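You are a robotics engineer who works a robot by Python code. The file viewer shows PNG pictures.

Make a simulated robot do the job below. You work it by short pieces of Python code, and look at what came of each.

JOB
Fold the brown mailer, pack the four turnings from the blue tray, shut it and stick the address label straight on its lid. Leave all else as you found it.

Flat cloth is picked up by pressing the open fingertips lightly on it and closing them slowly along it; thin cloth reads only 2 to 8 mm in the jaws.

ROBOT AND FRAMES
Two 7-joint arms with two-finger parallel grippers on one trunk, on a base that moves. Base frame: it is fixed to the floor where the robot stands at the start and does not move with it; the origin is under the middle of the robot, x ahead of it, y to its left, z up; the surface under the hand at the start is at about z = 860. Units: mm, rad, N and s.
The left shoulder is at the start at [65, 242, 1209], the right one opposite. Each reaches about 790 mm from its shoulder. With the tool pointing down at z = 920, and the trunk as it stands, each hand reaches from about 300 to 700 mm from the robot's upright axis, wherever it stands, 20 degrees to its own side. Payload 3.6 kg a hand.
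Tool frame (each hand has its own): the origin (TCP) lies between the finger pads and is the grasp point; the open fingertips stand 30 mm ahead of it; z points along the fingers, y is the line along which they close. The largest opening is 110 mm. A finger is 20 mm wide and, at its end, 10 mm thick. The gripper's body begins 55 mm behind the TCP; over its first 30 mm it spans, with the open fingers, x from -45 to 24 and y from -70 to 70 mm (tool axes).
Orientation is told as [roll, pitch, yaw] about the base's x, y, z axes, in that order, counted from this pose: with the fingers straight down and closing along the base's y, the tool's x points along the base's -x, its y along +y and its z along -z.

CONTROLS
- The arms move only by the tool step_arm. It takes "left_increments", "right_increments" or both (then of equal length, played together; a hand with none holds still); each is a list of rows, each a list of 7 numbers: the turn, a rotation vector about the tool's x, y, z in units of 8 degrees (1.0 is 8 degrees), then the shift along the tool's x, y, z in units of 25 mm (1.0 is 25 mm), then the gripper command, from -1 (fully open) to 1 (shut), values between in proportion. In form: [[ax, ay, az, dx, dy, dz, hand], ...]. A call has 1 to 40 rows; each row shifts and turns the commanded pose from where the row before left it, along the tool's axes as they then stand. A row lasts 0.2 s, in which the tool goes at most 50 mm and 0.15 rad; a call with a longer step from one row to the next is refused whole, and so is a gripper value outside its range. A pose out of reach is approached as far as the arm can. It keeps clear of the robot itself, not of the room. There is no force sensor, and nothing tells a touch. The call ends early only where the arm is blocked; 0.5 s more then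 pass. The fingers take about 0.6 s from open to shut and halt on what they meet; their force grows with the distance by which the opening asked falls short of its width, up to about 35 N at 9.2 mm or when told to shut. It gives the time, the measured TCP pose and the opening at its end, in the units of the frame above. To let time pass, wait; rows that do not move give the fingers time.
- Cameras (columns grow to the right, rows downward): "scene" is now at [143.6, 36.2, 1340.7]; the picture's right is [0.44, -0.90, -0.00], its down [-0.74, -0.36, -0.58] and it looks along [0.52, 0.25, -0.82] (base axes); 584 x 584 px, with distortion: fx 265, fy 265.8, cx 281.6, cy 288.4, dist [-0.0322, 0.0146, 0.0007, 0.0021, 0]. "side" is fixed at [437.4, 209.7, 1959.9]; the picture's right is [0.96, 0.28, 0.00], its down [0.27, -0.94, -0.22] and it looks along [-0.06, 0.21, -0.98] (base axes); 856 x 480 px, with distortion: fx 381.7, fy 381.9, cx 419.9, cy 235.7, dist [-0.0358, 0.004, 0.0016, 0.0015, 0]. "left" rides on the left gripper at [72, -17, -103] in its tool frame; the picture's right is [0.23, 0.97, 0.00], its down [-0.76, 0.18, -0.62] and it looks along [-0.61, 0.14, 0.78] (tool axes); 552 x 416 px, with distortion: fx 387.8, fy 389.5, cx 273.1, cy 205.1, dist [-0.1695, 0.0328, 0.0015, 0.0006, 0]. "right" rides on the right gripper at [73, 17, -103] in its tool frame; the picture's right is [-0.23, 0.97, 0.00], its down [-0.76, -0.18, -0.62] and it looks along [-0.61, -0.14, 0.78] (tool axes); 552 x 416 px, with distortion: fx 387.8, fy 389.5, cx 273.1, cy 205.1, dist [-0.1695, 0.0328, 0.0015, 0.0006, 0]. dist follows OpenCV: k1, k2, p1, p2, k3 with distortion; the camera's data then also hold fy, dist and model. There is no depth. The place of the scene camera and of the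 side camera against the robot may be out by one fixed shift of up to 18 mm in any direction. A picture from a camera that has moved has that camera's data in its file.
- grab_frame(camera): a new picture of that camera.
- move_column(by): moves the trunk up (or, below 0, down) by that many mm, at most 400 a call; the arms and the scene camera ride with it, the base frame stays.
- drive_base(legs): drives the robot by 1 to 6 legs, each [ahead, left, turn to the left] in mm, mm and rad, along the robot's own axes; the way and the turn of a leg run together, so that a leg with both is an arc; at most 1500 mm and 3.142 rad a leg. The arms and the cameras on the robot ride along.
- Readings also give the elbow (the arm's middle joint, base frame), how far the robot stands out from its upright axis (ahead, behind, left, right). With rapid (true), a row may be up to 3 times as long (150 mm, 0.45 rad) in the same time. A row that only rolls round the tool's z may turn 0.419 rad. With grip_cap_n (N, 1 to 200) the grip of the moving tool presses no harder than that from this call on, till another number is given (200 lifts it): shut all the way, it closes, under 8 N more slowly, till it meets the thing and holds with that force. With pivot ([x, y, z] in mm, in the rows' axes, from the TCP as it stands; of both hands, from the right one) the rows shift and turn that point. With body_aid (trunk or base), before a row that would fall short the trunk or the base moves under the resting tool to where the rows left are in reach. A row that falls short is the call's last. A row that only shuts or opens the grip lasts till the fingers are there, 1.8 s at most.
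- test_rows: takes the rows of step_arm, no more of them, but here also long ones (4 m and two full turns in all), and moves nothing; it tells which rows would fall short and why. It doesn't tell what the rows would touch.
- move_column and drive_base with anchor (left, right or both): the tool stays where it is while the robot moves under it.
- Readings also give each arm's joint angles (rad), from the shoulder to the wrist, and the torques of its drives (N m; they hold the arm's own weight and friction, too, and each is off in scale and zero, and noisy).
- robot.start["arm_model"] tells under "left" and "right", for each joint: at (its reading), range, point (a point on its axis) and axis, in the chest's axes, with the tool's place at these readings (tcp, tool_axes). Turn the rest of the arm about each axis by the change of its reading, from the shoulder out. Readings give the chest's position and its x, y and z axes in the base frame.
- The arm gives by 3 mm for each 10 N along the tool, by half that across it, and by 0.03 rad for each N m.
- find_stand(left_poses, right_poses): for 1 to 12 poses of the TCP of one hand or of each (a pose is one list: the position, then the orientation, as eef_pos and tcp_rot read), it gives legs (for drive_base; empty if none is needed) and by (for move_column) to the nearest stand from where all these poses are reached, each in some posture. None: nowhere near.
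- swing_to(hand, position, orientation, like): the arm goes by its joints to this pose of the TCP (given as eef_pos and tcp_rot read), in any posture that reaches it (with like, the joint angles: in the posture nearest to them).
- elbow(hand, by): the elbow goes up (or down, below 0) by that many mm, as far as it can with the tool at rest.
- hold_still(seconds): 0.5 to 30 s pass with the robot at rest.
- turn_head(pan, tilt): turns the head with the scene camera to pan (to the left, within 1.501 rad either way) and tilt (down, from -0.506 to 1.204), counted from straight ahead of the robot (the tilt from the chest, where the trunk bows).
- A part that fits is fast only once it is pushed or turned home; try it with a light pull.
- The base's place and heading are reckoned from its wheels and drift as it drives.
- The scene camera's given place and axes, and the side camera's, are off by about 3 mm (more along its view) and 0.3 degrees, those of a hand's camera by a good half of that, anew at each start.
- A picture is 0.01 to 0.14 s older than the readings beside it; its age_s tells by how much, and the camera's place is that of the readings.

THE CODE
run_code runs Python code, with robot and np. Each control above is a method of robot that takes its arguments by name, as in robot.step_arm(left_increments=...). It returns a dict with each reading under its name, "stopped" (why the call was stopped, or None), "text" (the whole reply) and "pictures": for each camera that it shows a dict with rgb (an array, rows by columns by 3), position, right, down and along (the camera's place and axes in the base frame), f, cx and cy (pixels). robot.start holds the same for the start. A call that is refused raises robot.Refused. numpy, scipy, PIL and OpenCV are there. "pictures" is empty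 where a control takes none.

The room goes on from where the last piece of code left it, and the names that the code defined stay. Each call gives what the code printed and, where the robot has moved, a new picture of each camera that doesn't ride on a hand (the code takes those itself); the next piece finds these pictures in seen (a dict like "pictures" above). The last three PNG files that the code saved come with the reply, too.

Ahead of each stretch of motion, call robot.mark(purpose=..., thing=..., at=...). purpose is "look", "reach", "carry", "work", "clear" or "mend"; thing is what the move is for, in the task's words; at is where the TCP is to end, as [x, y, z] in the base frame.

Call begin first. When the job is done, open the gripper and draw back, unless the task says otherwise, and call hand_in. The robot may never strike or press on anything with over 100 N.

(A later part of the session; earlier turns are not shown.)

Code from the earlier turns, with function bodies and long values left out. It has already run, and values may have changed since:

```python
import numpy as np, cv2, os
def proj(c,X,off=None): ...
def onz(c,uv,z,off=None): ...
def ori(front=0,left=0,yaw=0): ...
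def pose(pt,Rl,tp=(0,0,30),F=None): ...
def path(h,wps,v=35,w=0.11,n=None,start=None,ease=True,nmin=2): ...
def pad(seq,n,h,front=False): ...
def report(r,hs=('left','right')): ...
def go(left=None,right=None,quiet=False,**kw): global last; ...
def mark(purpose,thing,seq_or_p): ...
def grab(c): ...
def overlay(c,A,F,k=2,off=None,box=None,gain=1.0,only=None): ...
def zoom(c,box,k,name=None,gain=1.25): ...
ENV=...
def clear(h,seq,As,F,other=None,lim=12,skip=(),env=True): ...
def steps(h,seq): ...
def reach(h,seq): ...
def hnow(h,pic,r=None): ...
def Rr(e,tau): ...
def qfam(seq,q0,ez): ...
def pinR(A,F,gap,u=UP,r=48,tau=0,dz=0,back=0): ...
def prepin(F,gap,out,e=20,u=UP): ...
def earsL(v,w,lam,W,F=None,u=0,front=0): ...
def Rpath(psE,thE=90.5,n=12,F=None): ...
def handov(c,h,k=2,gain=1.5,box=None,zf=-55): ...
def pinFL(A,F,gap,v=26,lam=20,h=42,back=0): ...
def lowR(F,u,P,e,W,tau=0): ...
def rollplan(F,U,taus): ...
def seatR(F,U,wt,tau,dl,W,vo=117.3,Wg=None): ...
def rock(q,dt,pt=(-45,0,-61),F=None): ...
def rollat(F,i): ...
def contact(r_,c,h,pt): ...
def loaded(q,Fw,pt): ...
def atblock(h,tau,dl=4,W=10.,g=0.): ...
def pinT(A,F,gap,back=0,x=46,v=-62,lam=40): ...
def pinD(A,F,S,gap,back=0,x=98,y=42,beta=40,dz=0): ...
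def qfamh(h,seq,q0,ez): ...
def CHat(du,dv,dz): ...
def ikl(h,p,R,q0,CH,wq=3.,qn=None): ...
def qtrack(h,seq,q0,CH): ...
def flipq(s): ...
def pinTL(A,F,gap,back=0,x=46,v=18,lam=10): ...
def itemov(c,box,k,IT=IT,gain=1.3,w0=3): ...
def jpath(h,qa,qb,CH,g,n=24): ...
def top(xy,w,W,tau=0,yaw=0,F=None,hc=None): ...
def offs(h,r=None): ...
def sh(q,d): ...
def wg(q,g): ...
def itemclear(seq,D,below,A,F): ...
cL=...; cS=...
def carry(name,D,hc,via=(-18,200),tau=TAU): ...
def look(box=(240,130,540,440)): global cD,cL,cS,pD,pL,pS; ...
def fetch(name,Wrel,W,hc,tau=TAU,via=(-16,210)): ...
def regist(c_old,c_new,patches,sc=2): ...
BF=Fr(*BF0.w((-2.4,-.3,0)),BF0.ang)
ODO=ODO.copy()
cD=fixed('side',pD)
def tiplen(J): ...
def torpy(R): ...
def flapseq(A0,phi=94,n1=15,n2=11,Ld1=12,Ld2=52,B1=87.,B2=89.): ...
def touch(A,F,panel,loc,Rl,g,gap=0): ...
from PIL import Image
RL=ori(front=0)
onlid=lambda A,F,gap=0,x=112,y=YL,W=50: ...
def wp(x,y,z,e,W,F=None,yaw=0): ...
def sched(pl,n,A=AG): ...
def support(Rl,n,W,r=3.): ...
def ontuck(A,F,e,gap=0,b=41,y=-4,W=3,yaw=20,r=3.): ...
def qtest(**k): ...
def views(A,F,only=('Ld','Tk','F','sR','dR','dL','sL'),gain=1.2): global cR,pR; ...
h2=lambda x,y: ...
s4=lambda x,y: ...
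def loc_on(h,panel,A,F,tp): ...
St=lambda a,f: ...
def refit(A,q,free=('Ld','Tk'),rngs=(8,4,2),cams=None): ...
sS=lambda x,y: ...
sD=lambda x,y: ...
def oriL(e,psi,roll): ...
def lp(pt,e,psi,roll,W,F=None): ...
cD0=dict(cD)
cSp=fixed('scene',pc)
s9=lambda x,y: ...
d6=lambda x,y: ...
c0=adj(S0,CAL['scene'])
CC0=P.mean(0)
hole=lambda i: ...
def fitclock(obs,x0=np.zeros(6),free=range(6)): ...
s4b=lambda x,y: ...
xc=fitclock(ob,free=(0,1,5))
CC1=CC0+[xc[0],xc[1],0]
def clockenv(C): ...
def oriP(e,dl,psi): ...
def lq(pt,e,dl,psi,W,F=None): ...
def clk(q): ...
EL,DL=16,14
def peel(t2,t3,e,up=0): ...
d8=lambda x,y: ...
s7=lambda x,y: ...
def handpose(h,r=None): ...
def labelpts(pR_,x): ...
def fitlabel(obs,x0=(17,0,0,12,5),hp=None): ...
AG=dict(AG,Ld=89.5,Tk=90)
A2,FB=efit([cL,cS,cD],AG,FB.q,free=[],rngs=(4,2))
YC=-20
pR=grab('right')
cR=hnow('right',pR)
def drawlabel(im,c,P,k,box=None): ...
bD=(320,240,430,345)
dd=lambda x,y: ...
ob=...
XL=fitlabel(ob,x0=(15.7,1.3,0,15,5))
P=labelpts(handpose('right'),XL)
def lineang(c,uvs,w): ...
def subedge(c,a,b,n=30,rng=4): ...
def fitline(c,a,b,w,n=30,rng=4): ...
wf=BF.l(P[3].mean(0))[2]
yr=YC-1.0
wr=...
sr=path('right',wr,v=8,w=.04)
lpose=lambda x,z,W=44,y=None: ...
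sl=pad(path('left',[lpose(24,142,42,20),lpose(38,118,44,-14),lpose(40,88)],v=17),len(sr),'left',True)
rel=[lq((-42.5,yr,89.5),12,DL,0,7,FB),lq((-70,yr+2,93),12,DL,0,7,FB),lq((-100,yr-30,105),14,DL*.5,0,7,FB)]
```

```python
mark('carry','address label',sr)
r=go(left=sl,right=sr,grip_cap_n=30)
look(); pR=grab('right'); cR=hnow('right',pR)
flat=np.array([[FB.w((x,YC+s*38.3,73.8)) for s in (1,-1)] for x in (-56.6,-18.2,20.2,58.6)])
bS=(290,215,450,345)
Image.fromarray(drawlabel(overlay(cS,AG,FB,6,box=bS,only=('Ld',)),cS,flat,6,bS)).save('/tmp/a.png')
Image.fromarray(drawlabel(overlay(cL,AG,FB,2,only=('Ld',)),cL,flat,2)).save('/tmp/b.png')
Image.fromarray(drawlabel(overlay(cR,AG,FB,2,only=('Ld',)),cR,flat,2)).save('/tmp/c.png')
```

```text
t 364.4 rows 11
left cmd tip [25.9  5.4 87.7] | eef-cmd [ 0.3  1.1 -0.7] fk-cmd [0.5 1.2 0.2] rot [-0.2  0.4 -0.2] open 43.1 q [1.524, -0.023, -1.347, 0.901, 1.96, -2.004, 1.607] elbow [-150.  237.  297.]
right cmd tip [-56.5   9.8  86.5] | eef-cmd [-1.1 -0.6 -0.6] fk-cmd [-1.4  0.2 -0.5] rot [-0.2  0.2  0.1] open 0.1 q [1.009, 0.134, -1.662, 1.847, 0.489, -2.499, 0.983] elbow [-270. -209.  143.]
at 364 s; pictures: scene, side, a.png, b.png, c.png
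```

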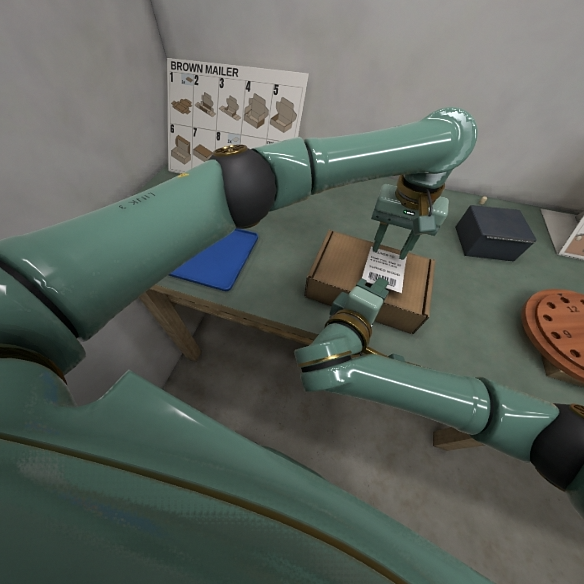

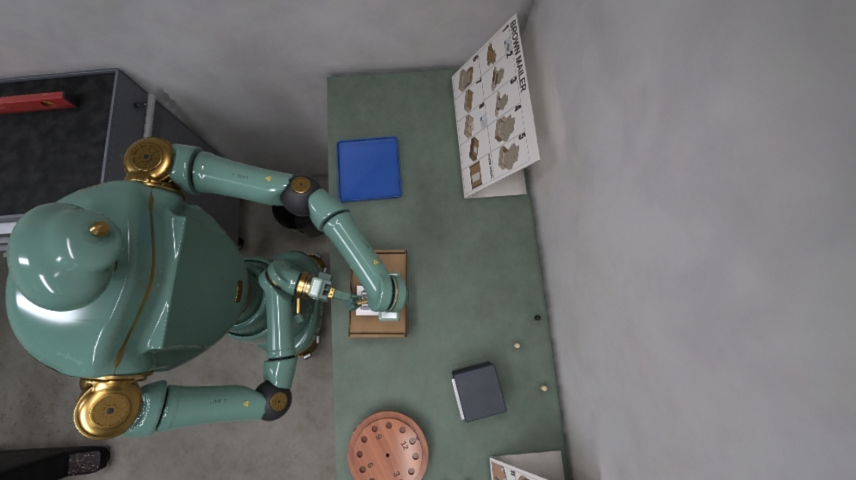

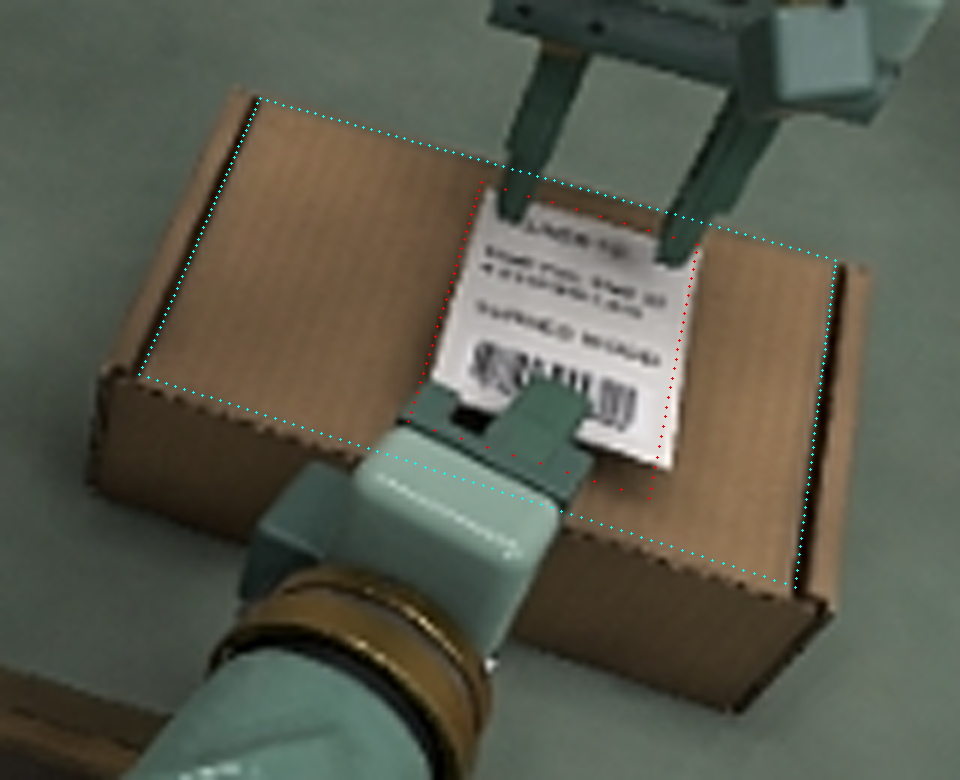

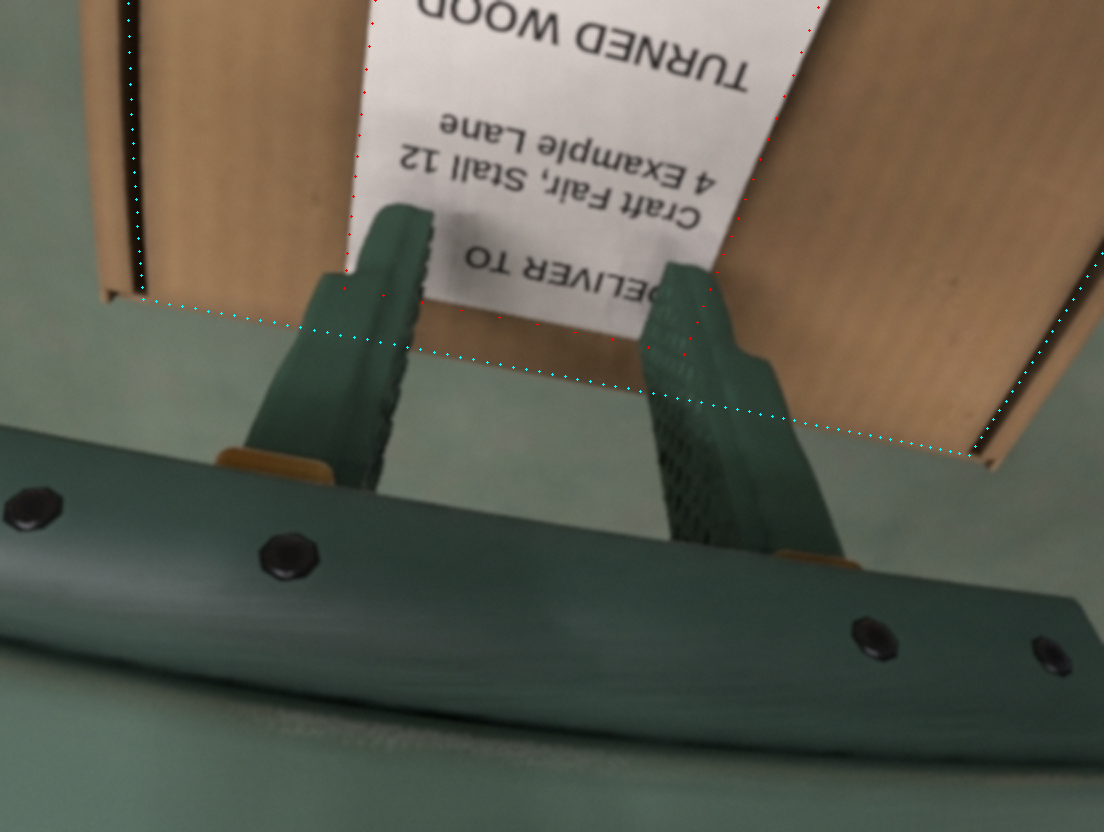

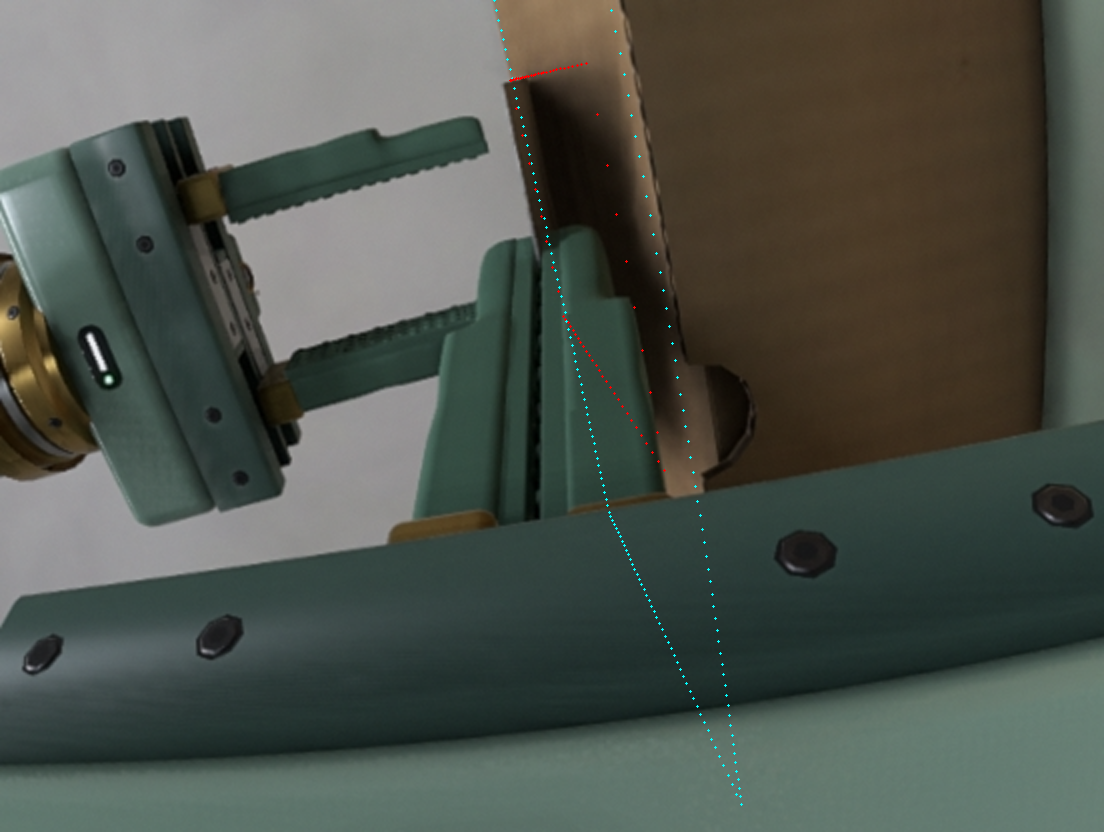

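```python
print('far edge',fitline(cL,h2(435,302),h2(630,338),73.0),'hinge',fitline(cL,h2(420,352),h2(630,391),73.0))
sl=[lpose(40,z) for z in (81,75,71.5,69.2)]
mark('work','address label (press it on)',sl)
r=go(left=sl,grip_cap_n=30)
rel=[lq((-42.5,yr,89.8),12,DL,0,8,FB)]+path('right',[lq((-56,yr+1,92),12,DL,0,8,FB),lq((-70,yr-1,95),12,DL,0,8,FB)],v=9,start=lq((-42.5,yr,89.8),12,DL,0,8,FB))
mark('clear','address label',rel)
print(qtest(right=rel))
r=go(right=rel,grip_cap_n=30); report(r,('left',))
look(); pR=grab('right'); cR=hnow('right',pR)
Image.fromarray(drawlabel(overlay(cS,AG,FB,6,box=bS,only=('Ld',)),cS,flat,6,bS)).save('/tmp/a.png')
Image.fromarray(drawlabel(overlay(cL,AG,FB,2,only=('Ld',)),cL,flat,2)).save('/tmp/b.png')
Image.fromarray(drawlabel(overlay(cR,AG,FB,2,only=('Ld',)),cR,flat,2)).save('/tmp/c.png')
```

```text
far edge (-0.09, [57.6, -17.0], 0.03) hinge (-0.08, [72.1, -15.7], 0.04)
t 365.4 rows 4
left cmd tip [25.9  5.4 68.9] | eef-cmd [ 2.3 -0.2  4.4] fk-cmd [1.1 0.4 2.9] rot [-0.2  0.1 -0.2] open 43.6 q [1.497, -0.037, -1.351, 0.873, 1.918, -1.969, 1.574] elbow [-151.  233.  291.]
every row is in reach
t 367.5 rows 6
right cmd tip [-84.   10.6  94.7] | eef-cmd [0.  0.3 0. ] fk-cmd [-0.6  0.3 -0.7] rot [-0.2  0.1  0.1] open 8.4 q [0.923, 0.138, -1.621, 1.93, 0.463, -2.604, 0.967] elbow [-287. -212.  126.]
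left cmd tip [25.9  5.4 68.9] | eef-cmd [ 1.7 -0.5  4. ] fk-cmd [0.9 0.4 2.7] rot [-0.1 -0.  -0.2] open 43.6 q [1.497, -0.035, -1.353, 0.878, 1.916, -1.967, 1.578] elbow [-151.  233.  291.]
at 368 s; pictures: scene, side, a.png, b.png, c.png
```

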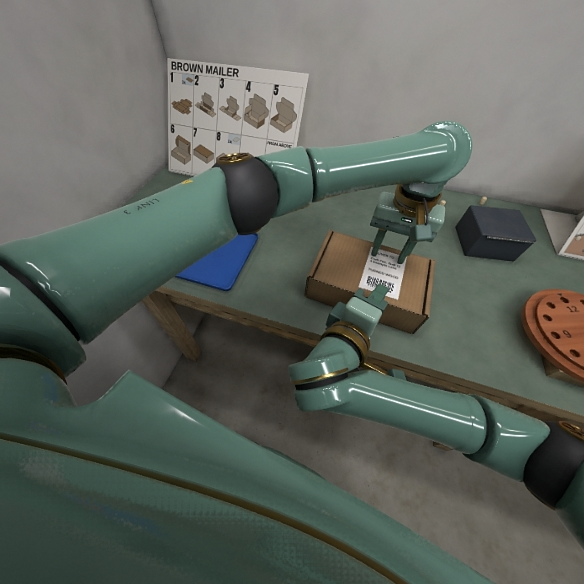

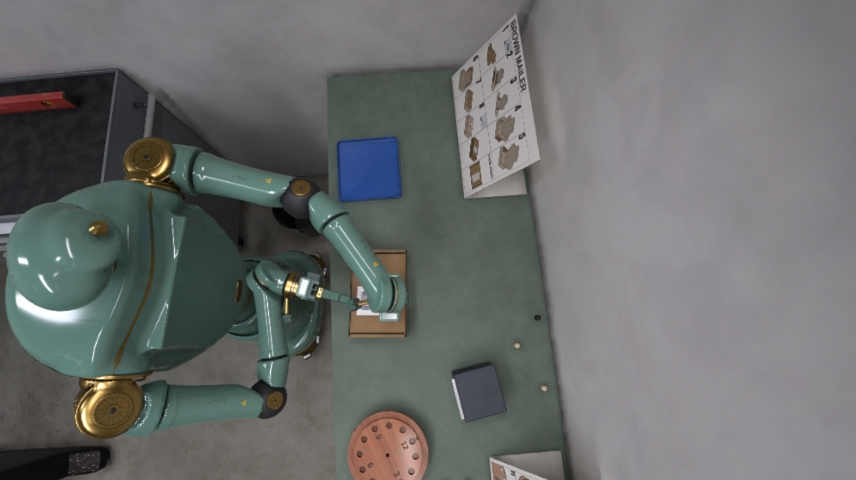

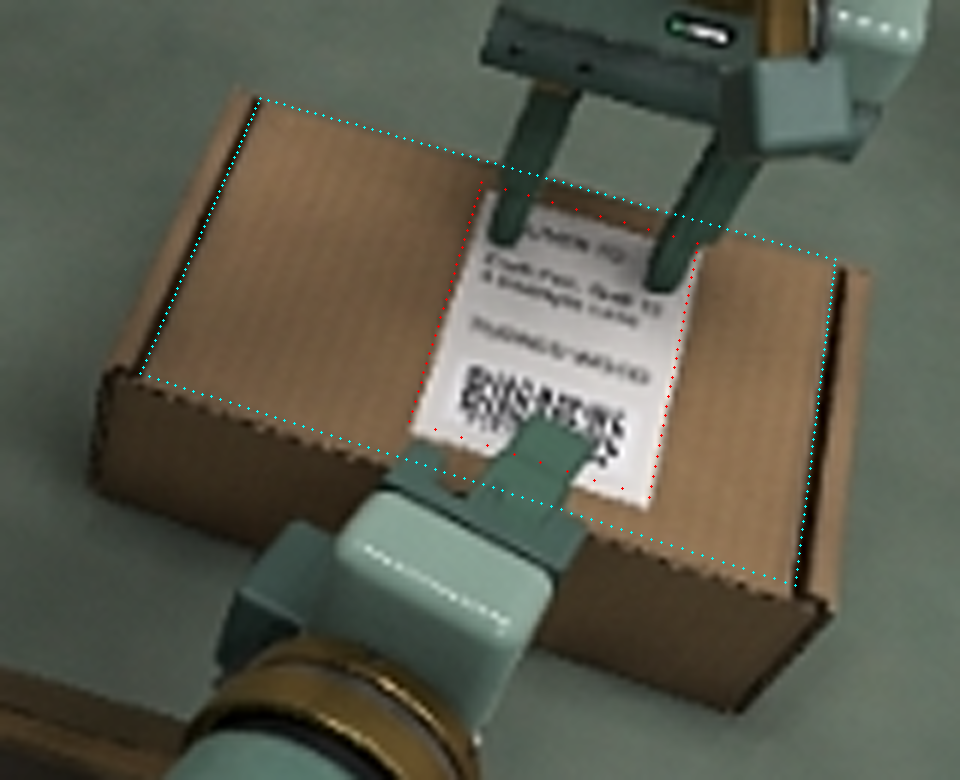

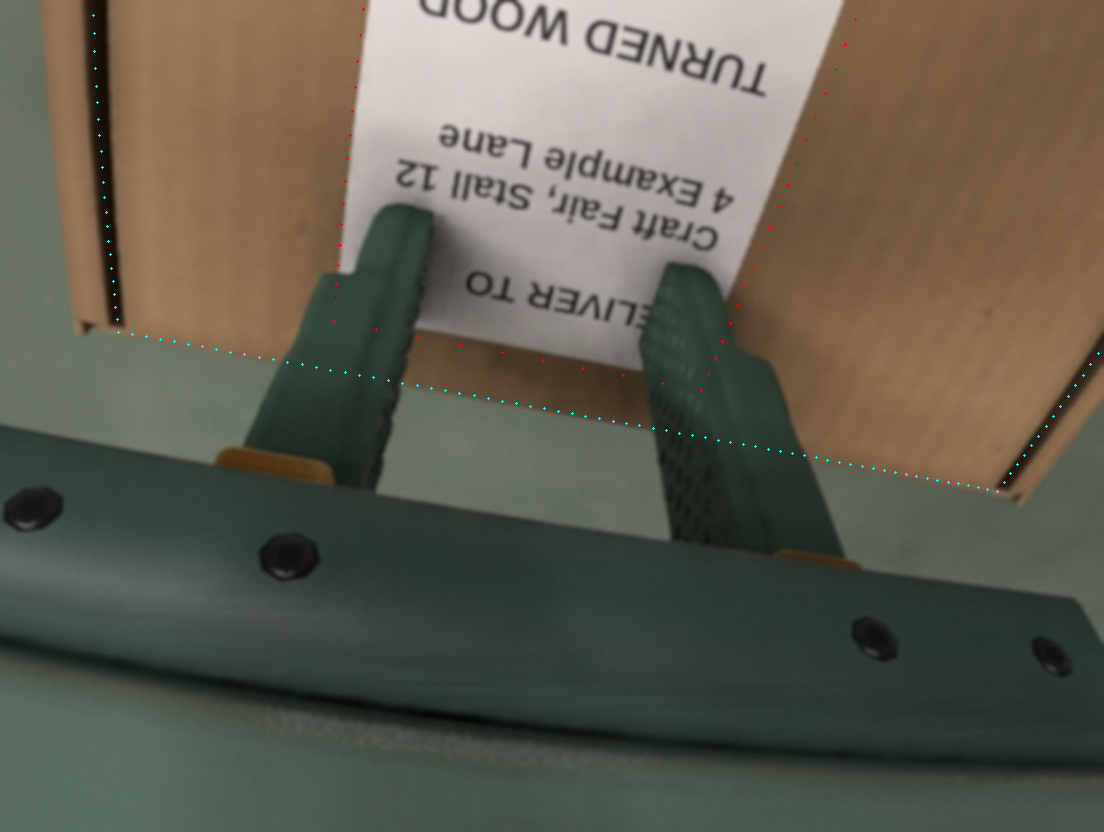

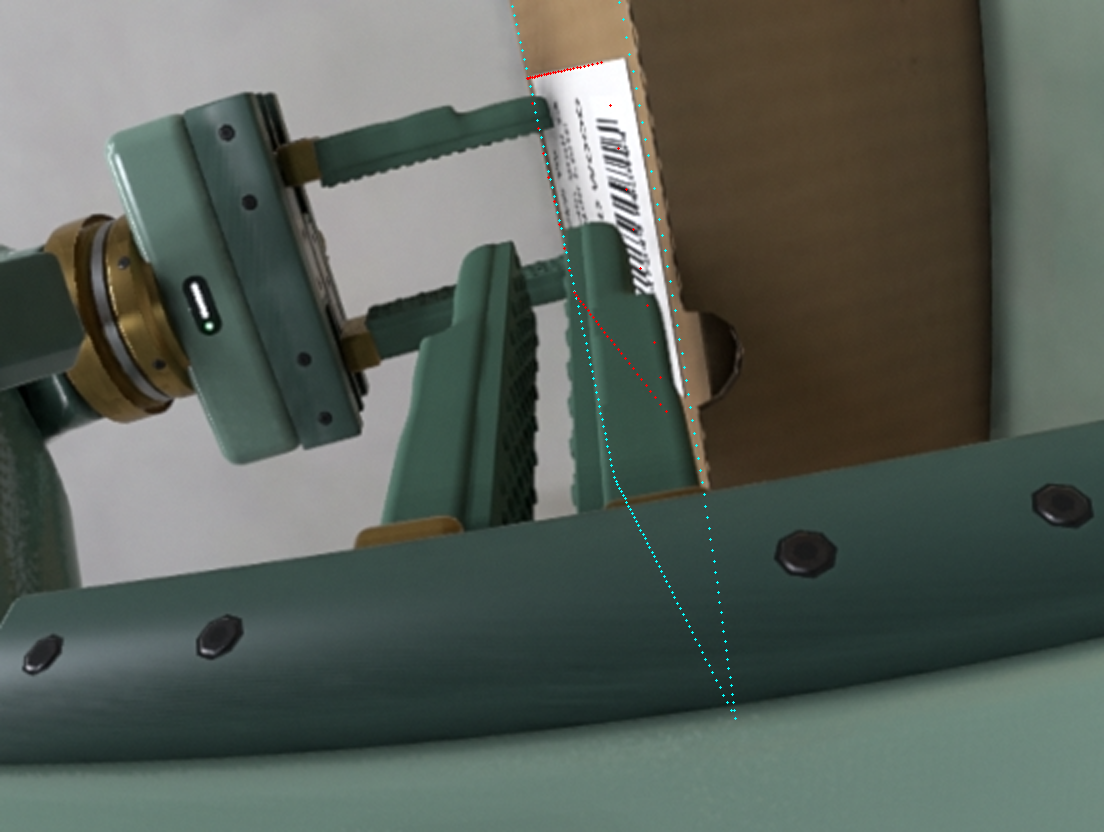

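```python
pg=[(902,545),(945,550),(990,553),(915,584),(962,587)]
PG=np.array([BF.l(ODO[:3,:3]@onz(c0,np.array([[x/2-.25,y/2-.25]]),BF.w((0,0,5))[2])[0]+ODO[:3,3]) for x,y in pg]); print(PG.round(0))
ENV['pegs']=lambda X:np.min([np.maximum(np.linalg.norm(X[:,:2]-q[:2],axis=1)-8,X[:,2]-24) for q in PG],axis=0)
ENV.pop('label',None); ENV.pop('items',None)
dv=(CC1-CC0)[:2]; dist=np.linalg.norm(dv); dv=np.r_[dv/dist,0]; psC=np.degrees(np.arctan2(dv[1],dv[0])); print(dist,psC)
EC=72; RR=104
def cpose(s,w=25,W=0):
    "lower finger's back on the rim's top edge when s=0; s>0 clear of it"
    Rl=oriP(EC,0,psC); t=(40-w)/np.sin(np.radians(EC))
    pt=CC1*[1,1,0]+dv*(RR+s)+[0,0,w+t*np.sin(np.radians(EC))]
    return (*pose(pt,Rl,(0,10+W/2,30-t-3),F=BF),float(W))
print(BF.l(cpose(0)[0]+30*cpose(0)[1][:,2]))
wr=[lq((-76,-55,104),16,9,0,7,FB),lq((-60,-125,120),28,3,0,4,FB),lq((10,-230,125),50,0,3,2),lq((90,-335,105),68,0,6,0),sh(cpose(12),[0,0,40]),cpose(10)]
sr=path('right',wr,v=32,w=.115)
hop=lambda x0,x1,z0,z1:[lpose(x0,z0+5),lpose(x0-6,80),lpose((x0+x1)/2,83),lpose(x1+5,79),lpose(x1,z1+5.5),lpose(x1,z1+2),lpose(x1,z1),lpose(x1,z1),lpose(x1,z1)]
sl=hop(40,0,69.2,68)+hop(0,-40,68,66.8)
print(len(sr),len(sl),steps('right',sr),qtest(left=sl,right=sr+[cpose(-10),cpose(-dist)])); reach('right',sr)
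clear('right',sr,AG,FB,('left',sl),lim=45)
clear('right',[cpose(0)],None,FB,lim=25)
```

```text
[[ 178. -479.    5.]
 [ 176. -528.    5.]
 [ 176. -580.    5.]
 [ 122. -479.    5.]
 [ 123. -530.    5.]]
29.581700150970597 7.368250498241831
[ 103.79 -364.46   25.24]
20 18 (np.float64(0.084), np.float64(30.8)) every row is in reach
right wrist-shoulder 284 4 601 19
right clear: {'f+/clock': (6.4, 19), 'f+/F': (9.8, 0), 'f+/Ld': (10.8, 0), 'f+/Tk': (10.8, 0), 'f-/clock': (18.3, 19), 'f+/table': (22.1, 19), 'f-/table': (25.2, 19), 'f-/F': (27.3, 0), 'f-/Ld': (27.5, 0), 'f-/Tk': (27.5, 0), 'f+/mR': (32.8, 3), 'f+/iR': (32.8, 3), 'f+/dR': (33.2, 3), 'f+/sR': (33.3, 3), 'f+/eFR': (34.2, 3), 'body/other': (39.3, 3), 'body/clock': (40.7, 19), 'f-/dR': (44.6, 2)}
right clear: {'f+/clock': (-0.4, 0), 'f-/clock': (9.1, 0), 'f+/table': (22.1, 0)}
at 368 s; pictures: scene, side
```

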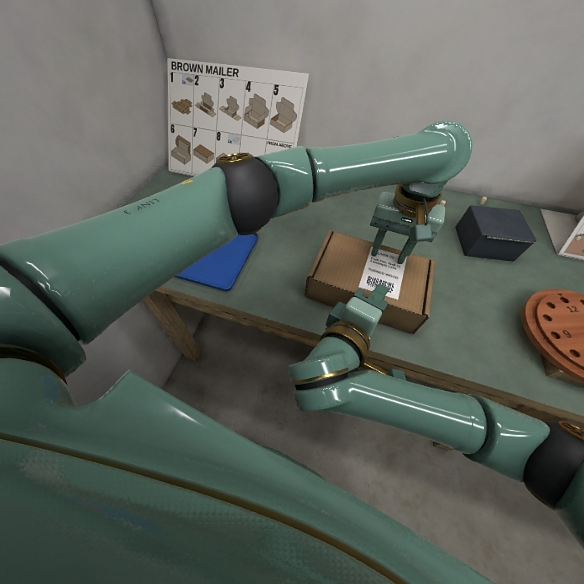

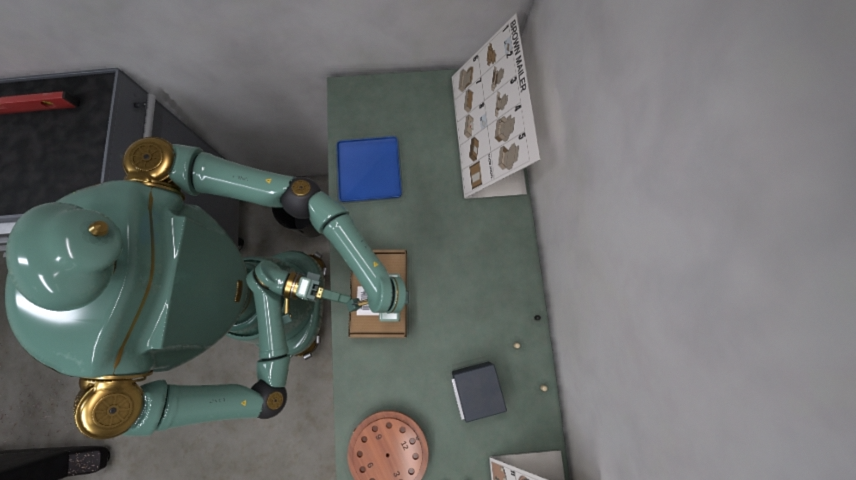

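```python
EC=67
wr=[lq((-76,-55,104),16,9,0,7,FB),lq((-60,-125,120),27,3,0,4,FB),lq((10,-230,128),47,0,3,2),lq((88,-332,108),63,0,6,0),sh(cpose(10),[0,0,45])]
sr=path('right',wr,v=32,w=.115,n=18)
print(steps('right',sr),qtest(left=sl,right=sr+[cpose(10),cpose(-dist)])); reach('right',sr+[cpose(10)])
clear('right',sr,AG,FB,('left',sl),lim=30)
mark('work','address label (press it on)',sl)
r=go(left=sl,right=sr,grip_cap_n=30)
look(); pR=grab('right'); cR=hnow('right',pR)
def ring(r_,w,C=None,n=120):
    a=np.linspace(0,2*np.pi,n); C=CC1 if C is None else C
    return BF.w(np.c_[C[0]+r_*np.cos(a),C[1]+r_*np.sin(a),np.full(n,w)])
def dots(im,c,X,k,box=None,col=(0,255,255)):
    x0,y0=(box or (0,0))[:2]
    for q in proj(c,X):
        if q[0]>-5000: cv2.circle(im,(int((q[0]-x0+.5)*k),int((q[1]-y0+.5)*k)),1,col,-1)
    return im
Image.fromarray(drawlabel(overlay(cS,AG,FB,6,box=bS,only=('Ld',)),cS,flat,6,bS)).save('/tmp/a.png')
Image.fromarray(drawlabel(overlay(cL,AG,FB,2,only=('Ld',)),cL,flat,2)).save('/tmp/b.png')
im=cv2.resize(cR['rgb'],None,fx=2,fy=2,interpolation=cv2.INTER_CUBIC); dots(im,cR,ring(104,40),2); dots(im,cR,ring(88,48.5),2); Image.fromarray(im).save('/tmp/c.png')
```

```text
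(np.float64(0.081), np.float64(30.1)) every row is in reach
right wrist-shoulder 283 4 587 18
right clear: {'f+/F': (9.8, 0), 'f+/Ld': (10.9, 0), 'f+/Tk': (10.9, 0), 'f-/F': (27.4, 0), 'f-/Ld': (27.6, 0), 'f-/Tk': (27.6, 0)}
t 371.6 rows 18
left cmd tip [-53.9  10.6  66.5] | eef-cmd [1.2 0.2 2.7] fk-cmd [ 1.4 -0.3  3.2] rot [-0.  -0.2 -0.2] open 43.5 q [1.48, 0.134, -1.438, 1.386, 1.993, -1.995, 1.939] elbow [-147.  284.  278.]
right cmd tip [ 115.1 -363.    71.1] | eef-cmd [-0.3 -1.8 -0.4] fk-cmd [-0.4 -1.2 -0.3] rot [0.3 0.  0.2] open 0.2 q [1.531, 0.606, -1.454, 0.759, 1.868, -1.278, -1.328] elbow [-260. -355.  303.]
at 372 s; pictures: scene, side, a.png, b.png, c.png
```

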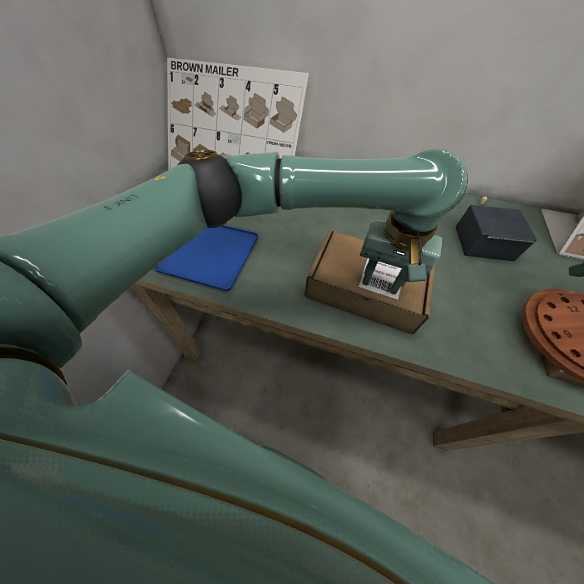

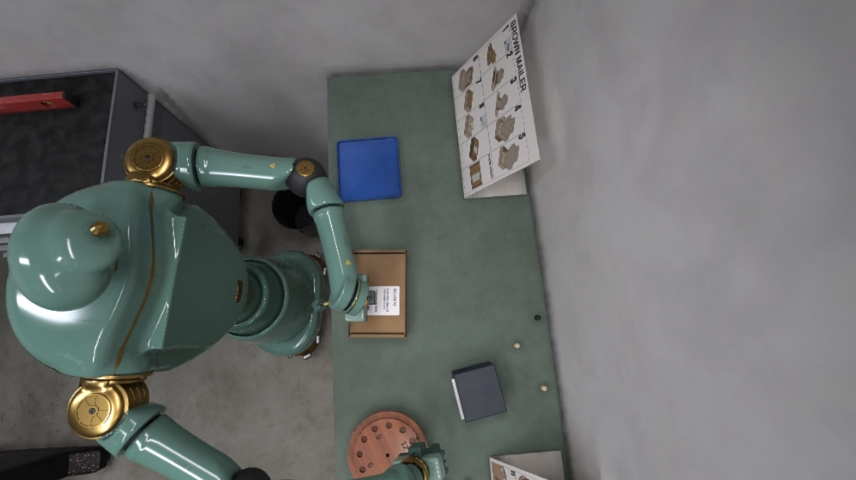

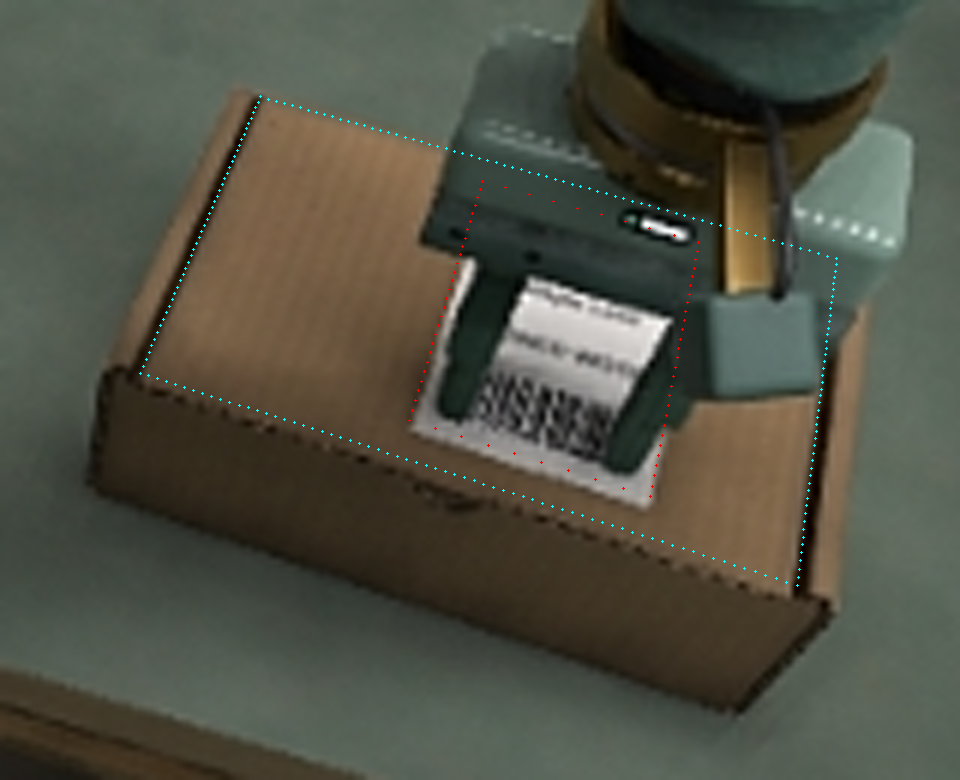

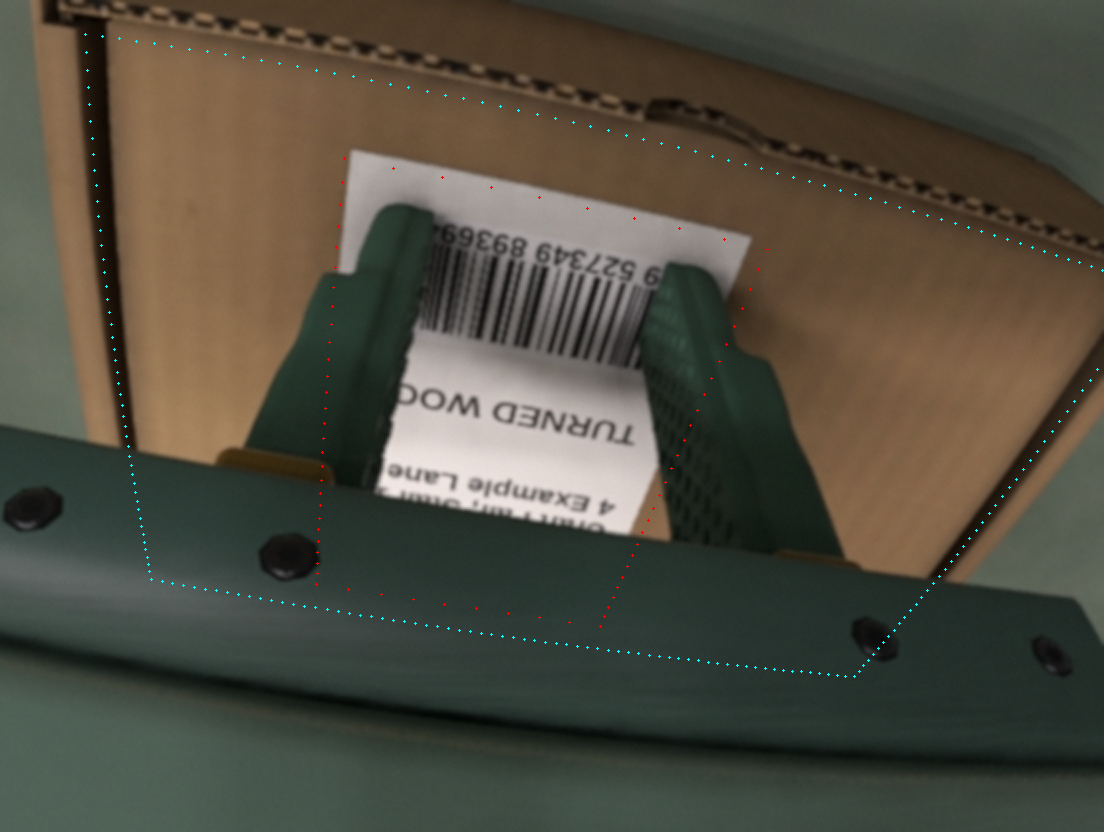

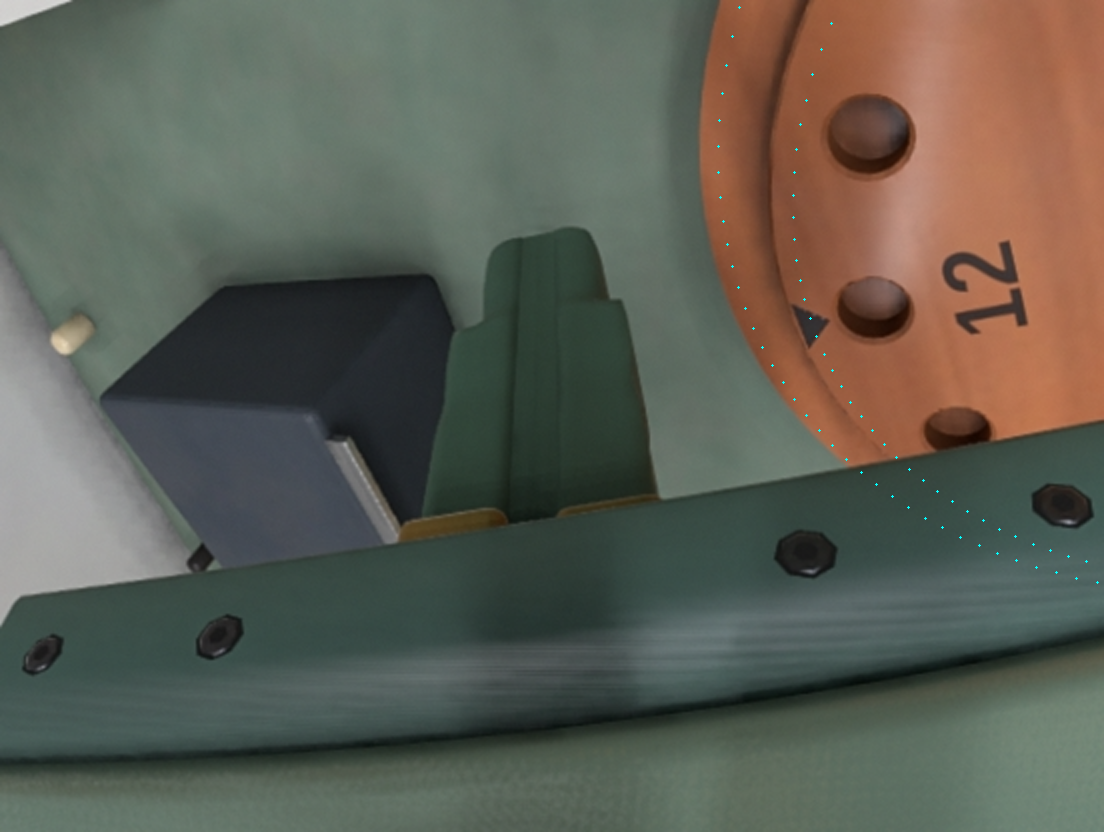

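```python
ob=[(cR,1,h2(869,135)),(cR,0,h2(874,308)),(cR,11,h2(957,429))]
xh=fitclock(ob,x0=np.r_[xc[0],xc[1],0,0,0,xc[2]],free=(0,1,2,5))
Ch=CC0+[xh[0],xh[1],xh[2]]
for w in (34,38,42):
    X=BF.l(onz(cR,np.array([h2(718,0),h2(699,150),h2(720,290),h2(790,410),h2(845,465)]),BF.w((0,0,w+xh[2]))[2])); print(w,np.linalg.norm((X-Ch)[:,:2],axis=1).round(1))
X=BF.l(onz(cR,np.array([h2(808,0),h2(772,150),h2(790,305),h2(850,425)]),BF.w((0,0,Ch[2]))[2])); print('face',np.linalg.norm((X-Ch)[:,:2],axis=1).round(1))
```

```text
shift/rot [34.7  4.1 -3.5 -1. ] res [0.22 0.53 0.32]
34 [104.4 105.1 107.2 108.5 109.5]
38 [103.9 104.  105.5 105.9 106.3]
42 [103.3 103.  103.8 103.3 103.2]
face [88.1 87.5 87.3 89.4]
at 372 s; pictures: none, as the robot has not moved
```

```python
CC1f=CC1.copy(); CC1=CC1+[5.2,.3,0]; ENV['clock']=clockenv(CC1-[1,0,0]); RR=103.5
sl=path('left',[lpose(-40,92,46),(*pose((-52,50,160),ori(front=3,yaw=-3)),70.),(*pose((-60,190,200),ori(front=8,yaw=0)),110.)],v=30)
print(qtest(left=sl)); clear('left',sl,AG,FB,lim=15)
mark('clear','mailer with its label',sl)
r=go(left=sl,grip_cap_n=30)
sr=path('right',[sh(cpose(10,24),[0,0,18]),cpose(6,24)],v=14)
sr+=path('right',[cpose(-dist,24)],v=6,start=sr[-1])
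print(qtest(right=sr),len(sr)); clear('right',sr[:5],None,FB,lim=20)
mark('mend','clock face (slide it back)',sr)
r=go(right=sr,grip_cap_n=30)
look(); pR=grab('right'); cR=hnow('right',pR)
a=zoom(cD0,(310,390,450,480),6,None,1.2); b=zoom(cD,(310,390,450,480),6,None,1.2)
Image.fromarray(np.vstack([a,b])).save('/tmp/a.png')
Image.fromarray(np.hstack([zoom(cSp,(504,280,584,390),7,None,1.3),zoom(cS,(504,280,584,390),7,None,1.3)])).save('/tmp/b.png')
Image.fromarray(cv2.resize(cR['rgb'],None,fx=2,fy=2,interpolation=cv2.INTER_CUBIC)).save('/tmp/c.png')
```

```text
every row is in reach
left clear: {'f+/Ld': (4.0, 0), 'f-/Ld': (4.0, 0)}
t 374.3 rows 11
left cmd tip [-60. 190. 200.] | eef-cmd [ 1.7  0.7 -0. ] fk-cmd [ 0.8 -0.5 -0.8] rot [-0.1  0.2 -0.1] open 107.2 q [1.728, 0.717, -1.367, 1.948, 2.29, -2.157, 2.087] elbow [-175.  464.  356.]
every row is in reach 13
right clear: {'f+/clock': (4.1, 4), 'f-/clock': (14.7, 4)}
t 377.1 rows 13
right cmd tip [  81.  -367.8   25.1] | eef-cmd [ 1.1  1.  -1. ] fk-cmd [ 0.1 -1.6 -1.1] rot [-0.  0.  0.] open 0.2 q [1.45, 0.737, -1.51, 0.981, 1.789, -1.147, -1.258] elbow [-286. -388.  283.]
at 377 s; pictures: scene, side, a.png, b.png, c.png
```

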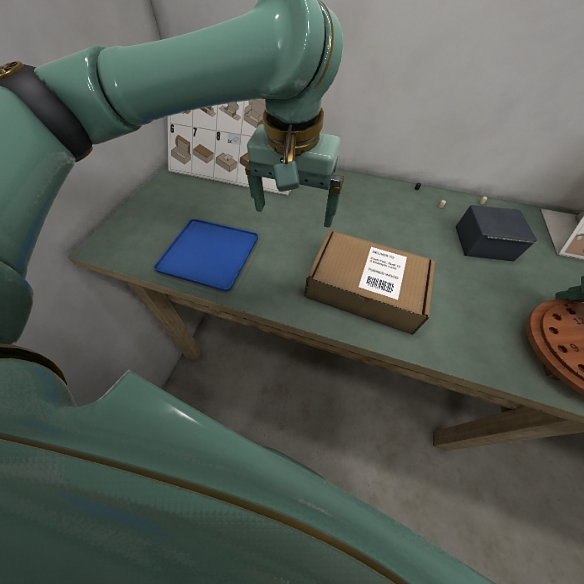

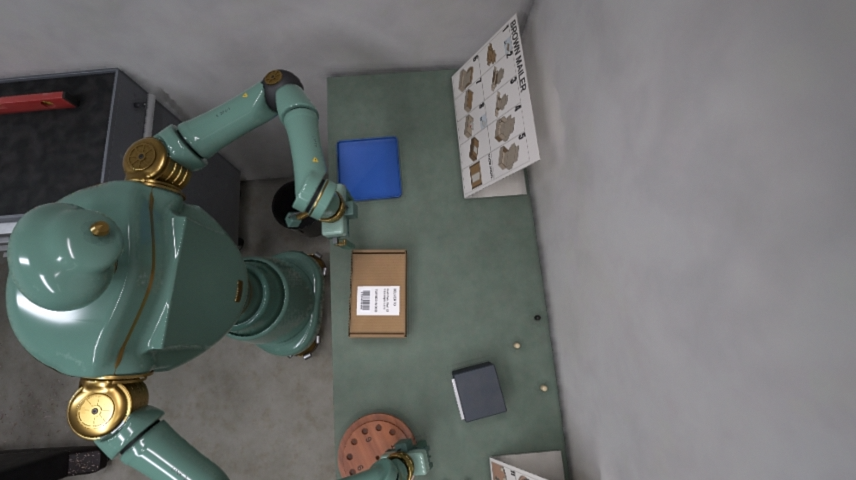

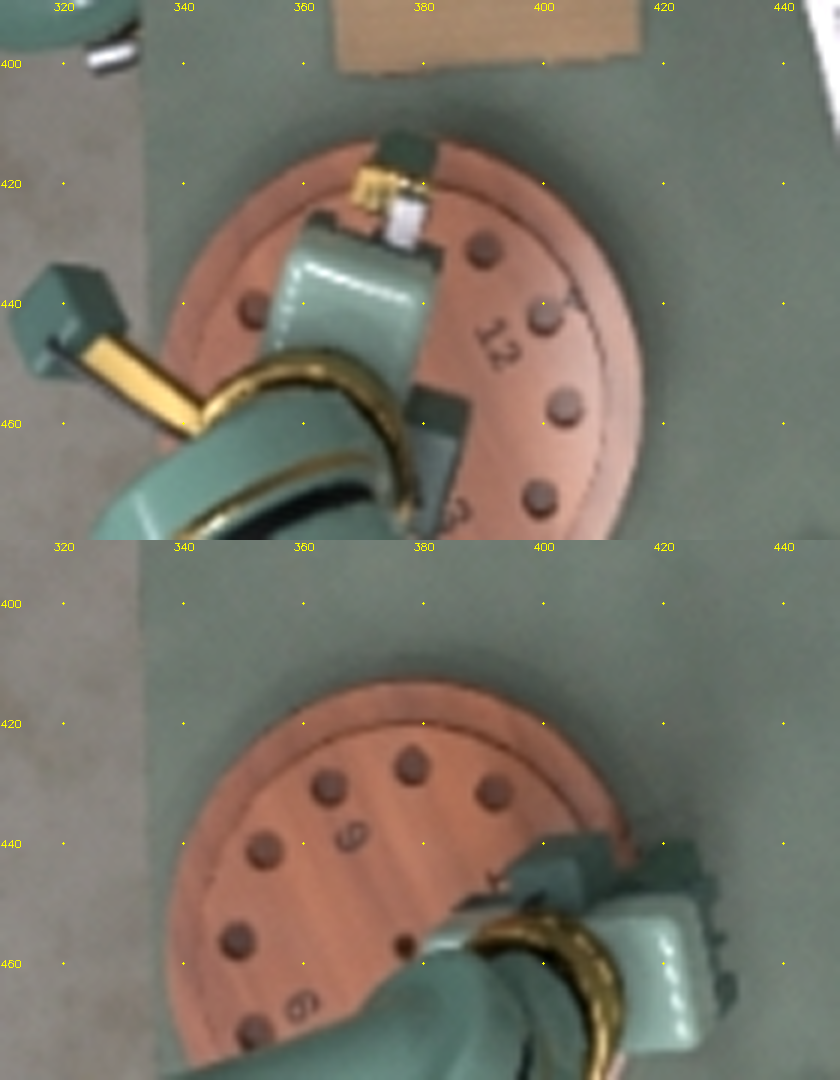

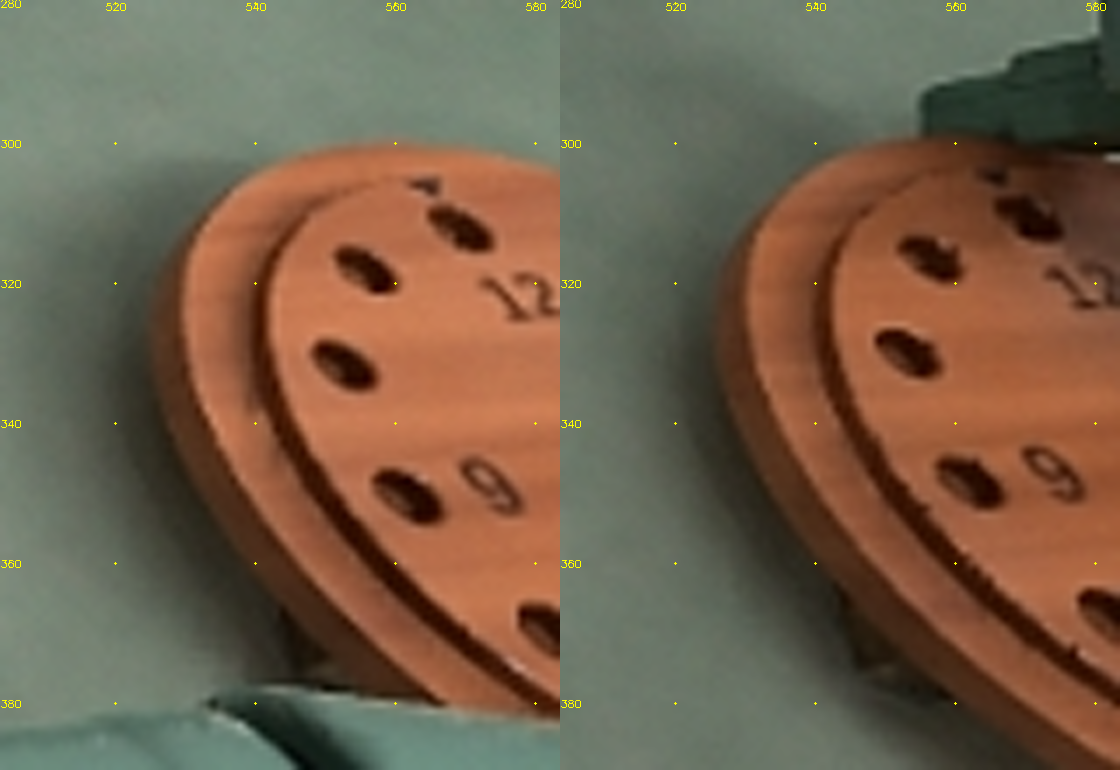

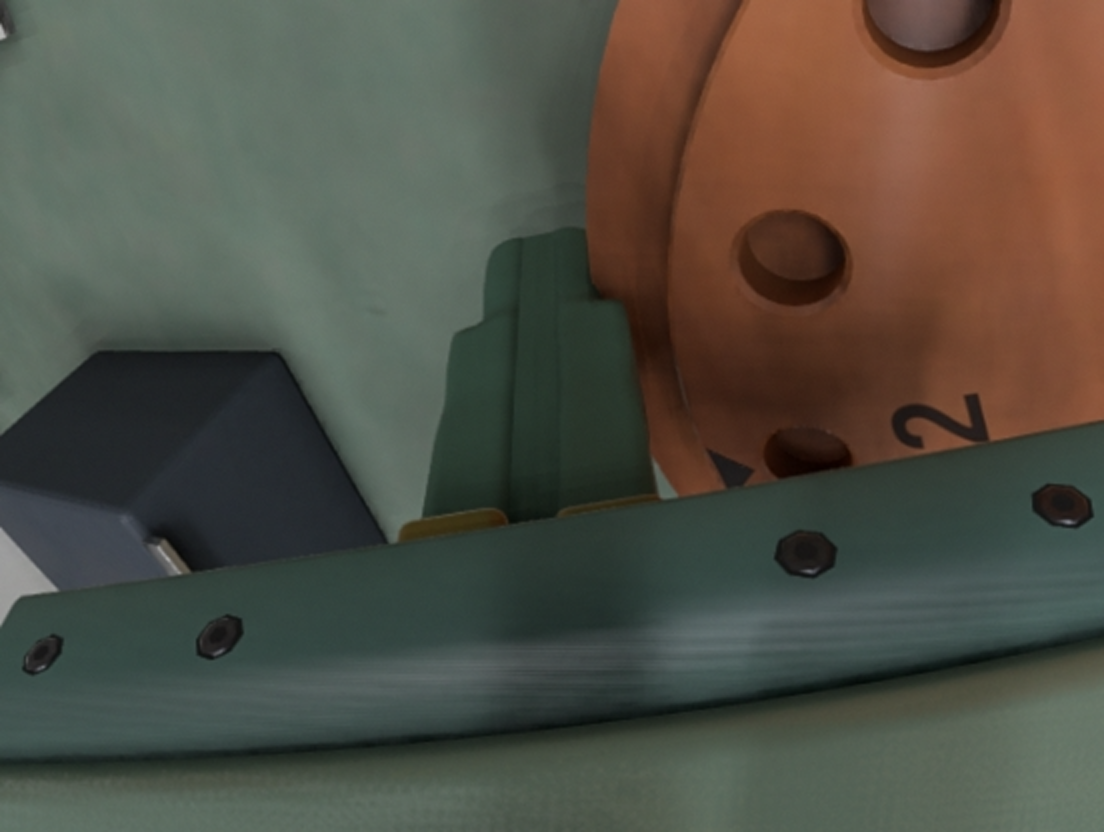

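```python
ENV['clock']=clockenv(CC1-dv*(dist-3))
q0=cpose(-dist,24)
sr=path('right',[sh(q0,BF.R@(dv*7+[0,0,8])),sh(q0,BF.R@(dv*6+[0,0,60])),lq((45,-345,150),67,0,6,50),lq((-20,-310,210),67,0,4,110)],v=28)
print(qtest(right=sr)); reach('right',sr); clear('right',sr,AG,FB,lim=25)
mark('clear','clock face',sr)
r=go(right=sr,grip_cap_n=200)
look(); pR=grab('right'); cR=hnow('right',pR)
zoom(cS,(290,215,450,345),7,'/tmp/a.png',1.2)
zoom(cD,(335,240,425,345),9,'/tmp/b.png',1.1)
Image.fromarray(np.vstack([robot.start['pictures']['side']['rgb'],cD['rgb']])).save('/tmp/c.png')
```

```text
every row is in reach
right wrist-shoulder 433 10 563 0
right clear: {'f+/clock': (5.0, 0), 'f-/clock': (14.9, 0)}
t 379.7 rows 11
right cmd tip [ -20. -310.  210.] | eef-cmd [ 0.1 -0.7 -0.6] fk-cmd [-0.5 -0.1 -0.1] rot [-0.   0.1 -0. ] open 110.0 q [1.82, 1.051, -1.524, 1.74, 1.948, -1.627, -0.571] elbow [-358. -446.  369.]
at 380 s; pictures: scene, side, a.png, b.png, c.png
```

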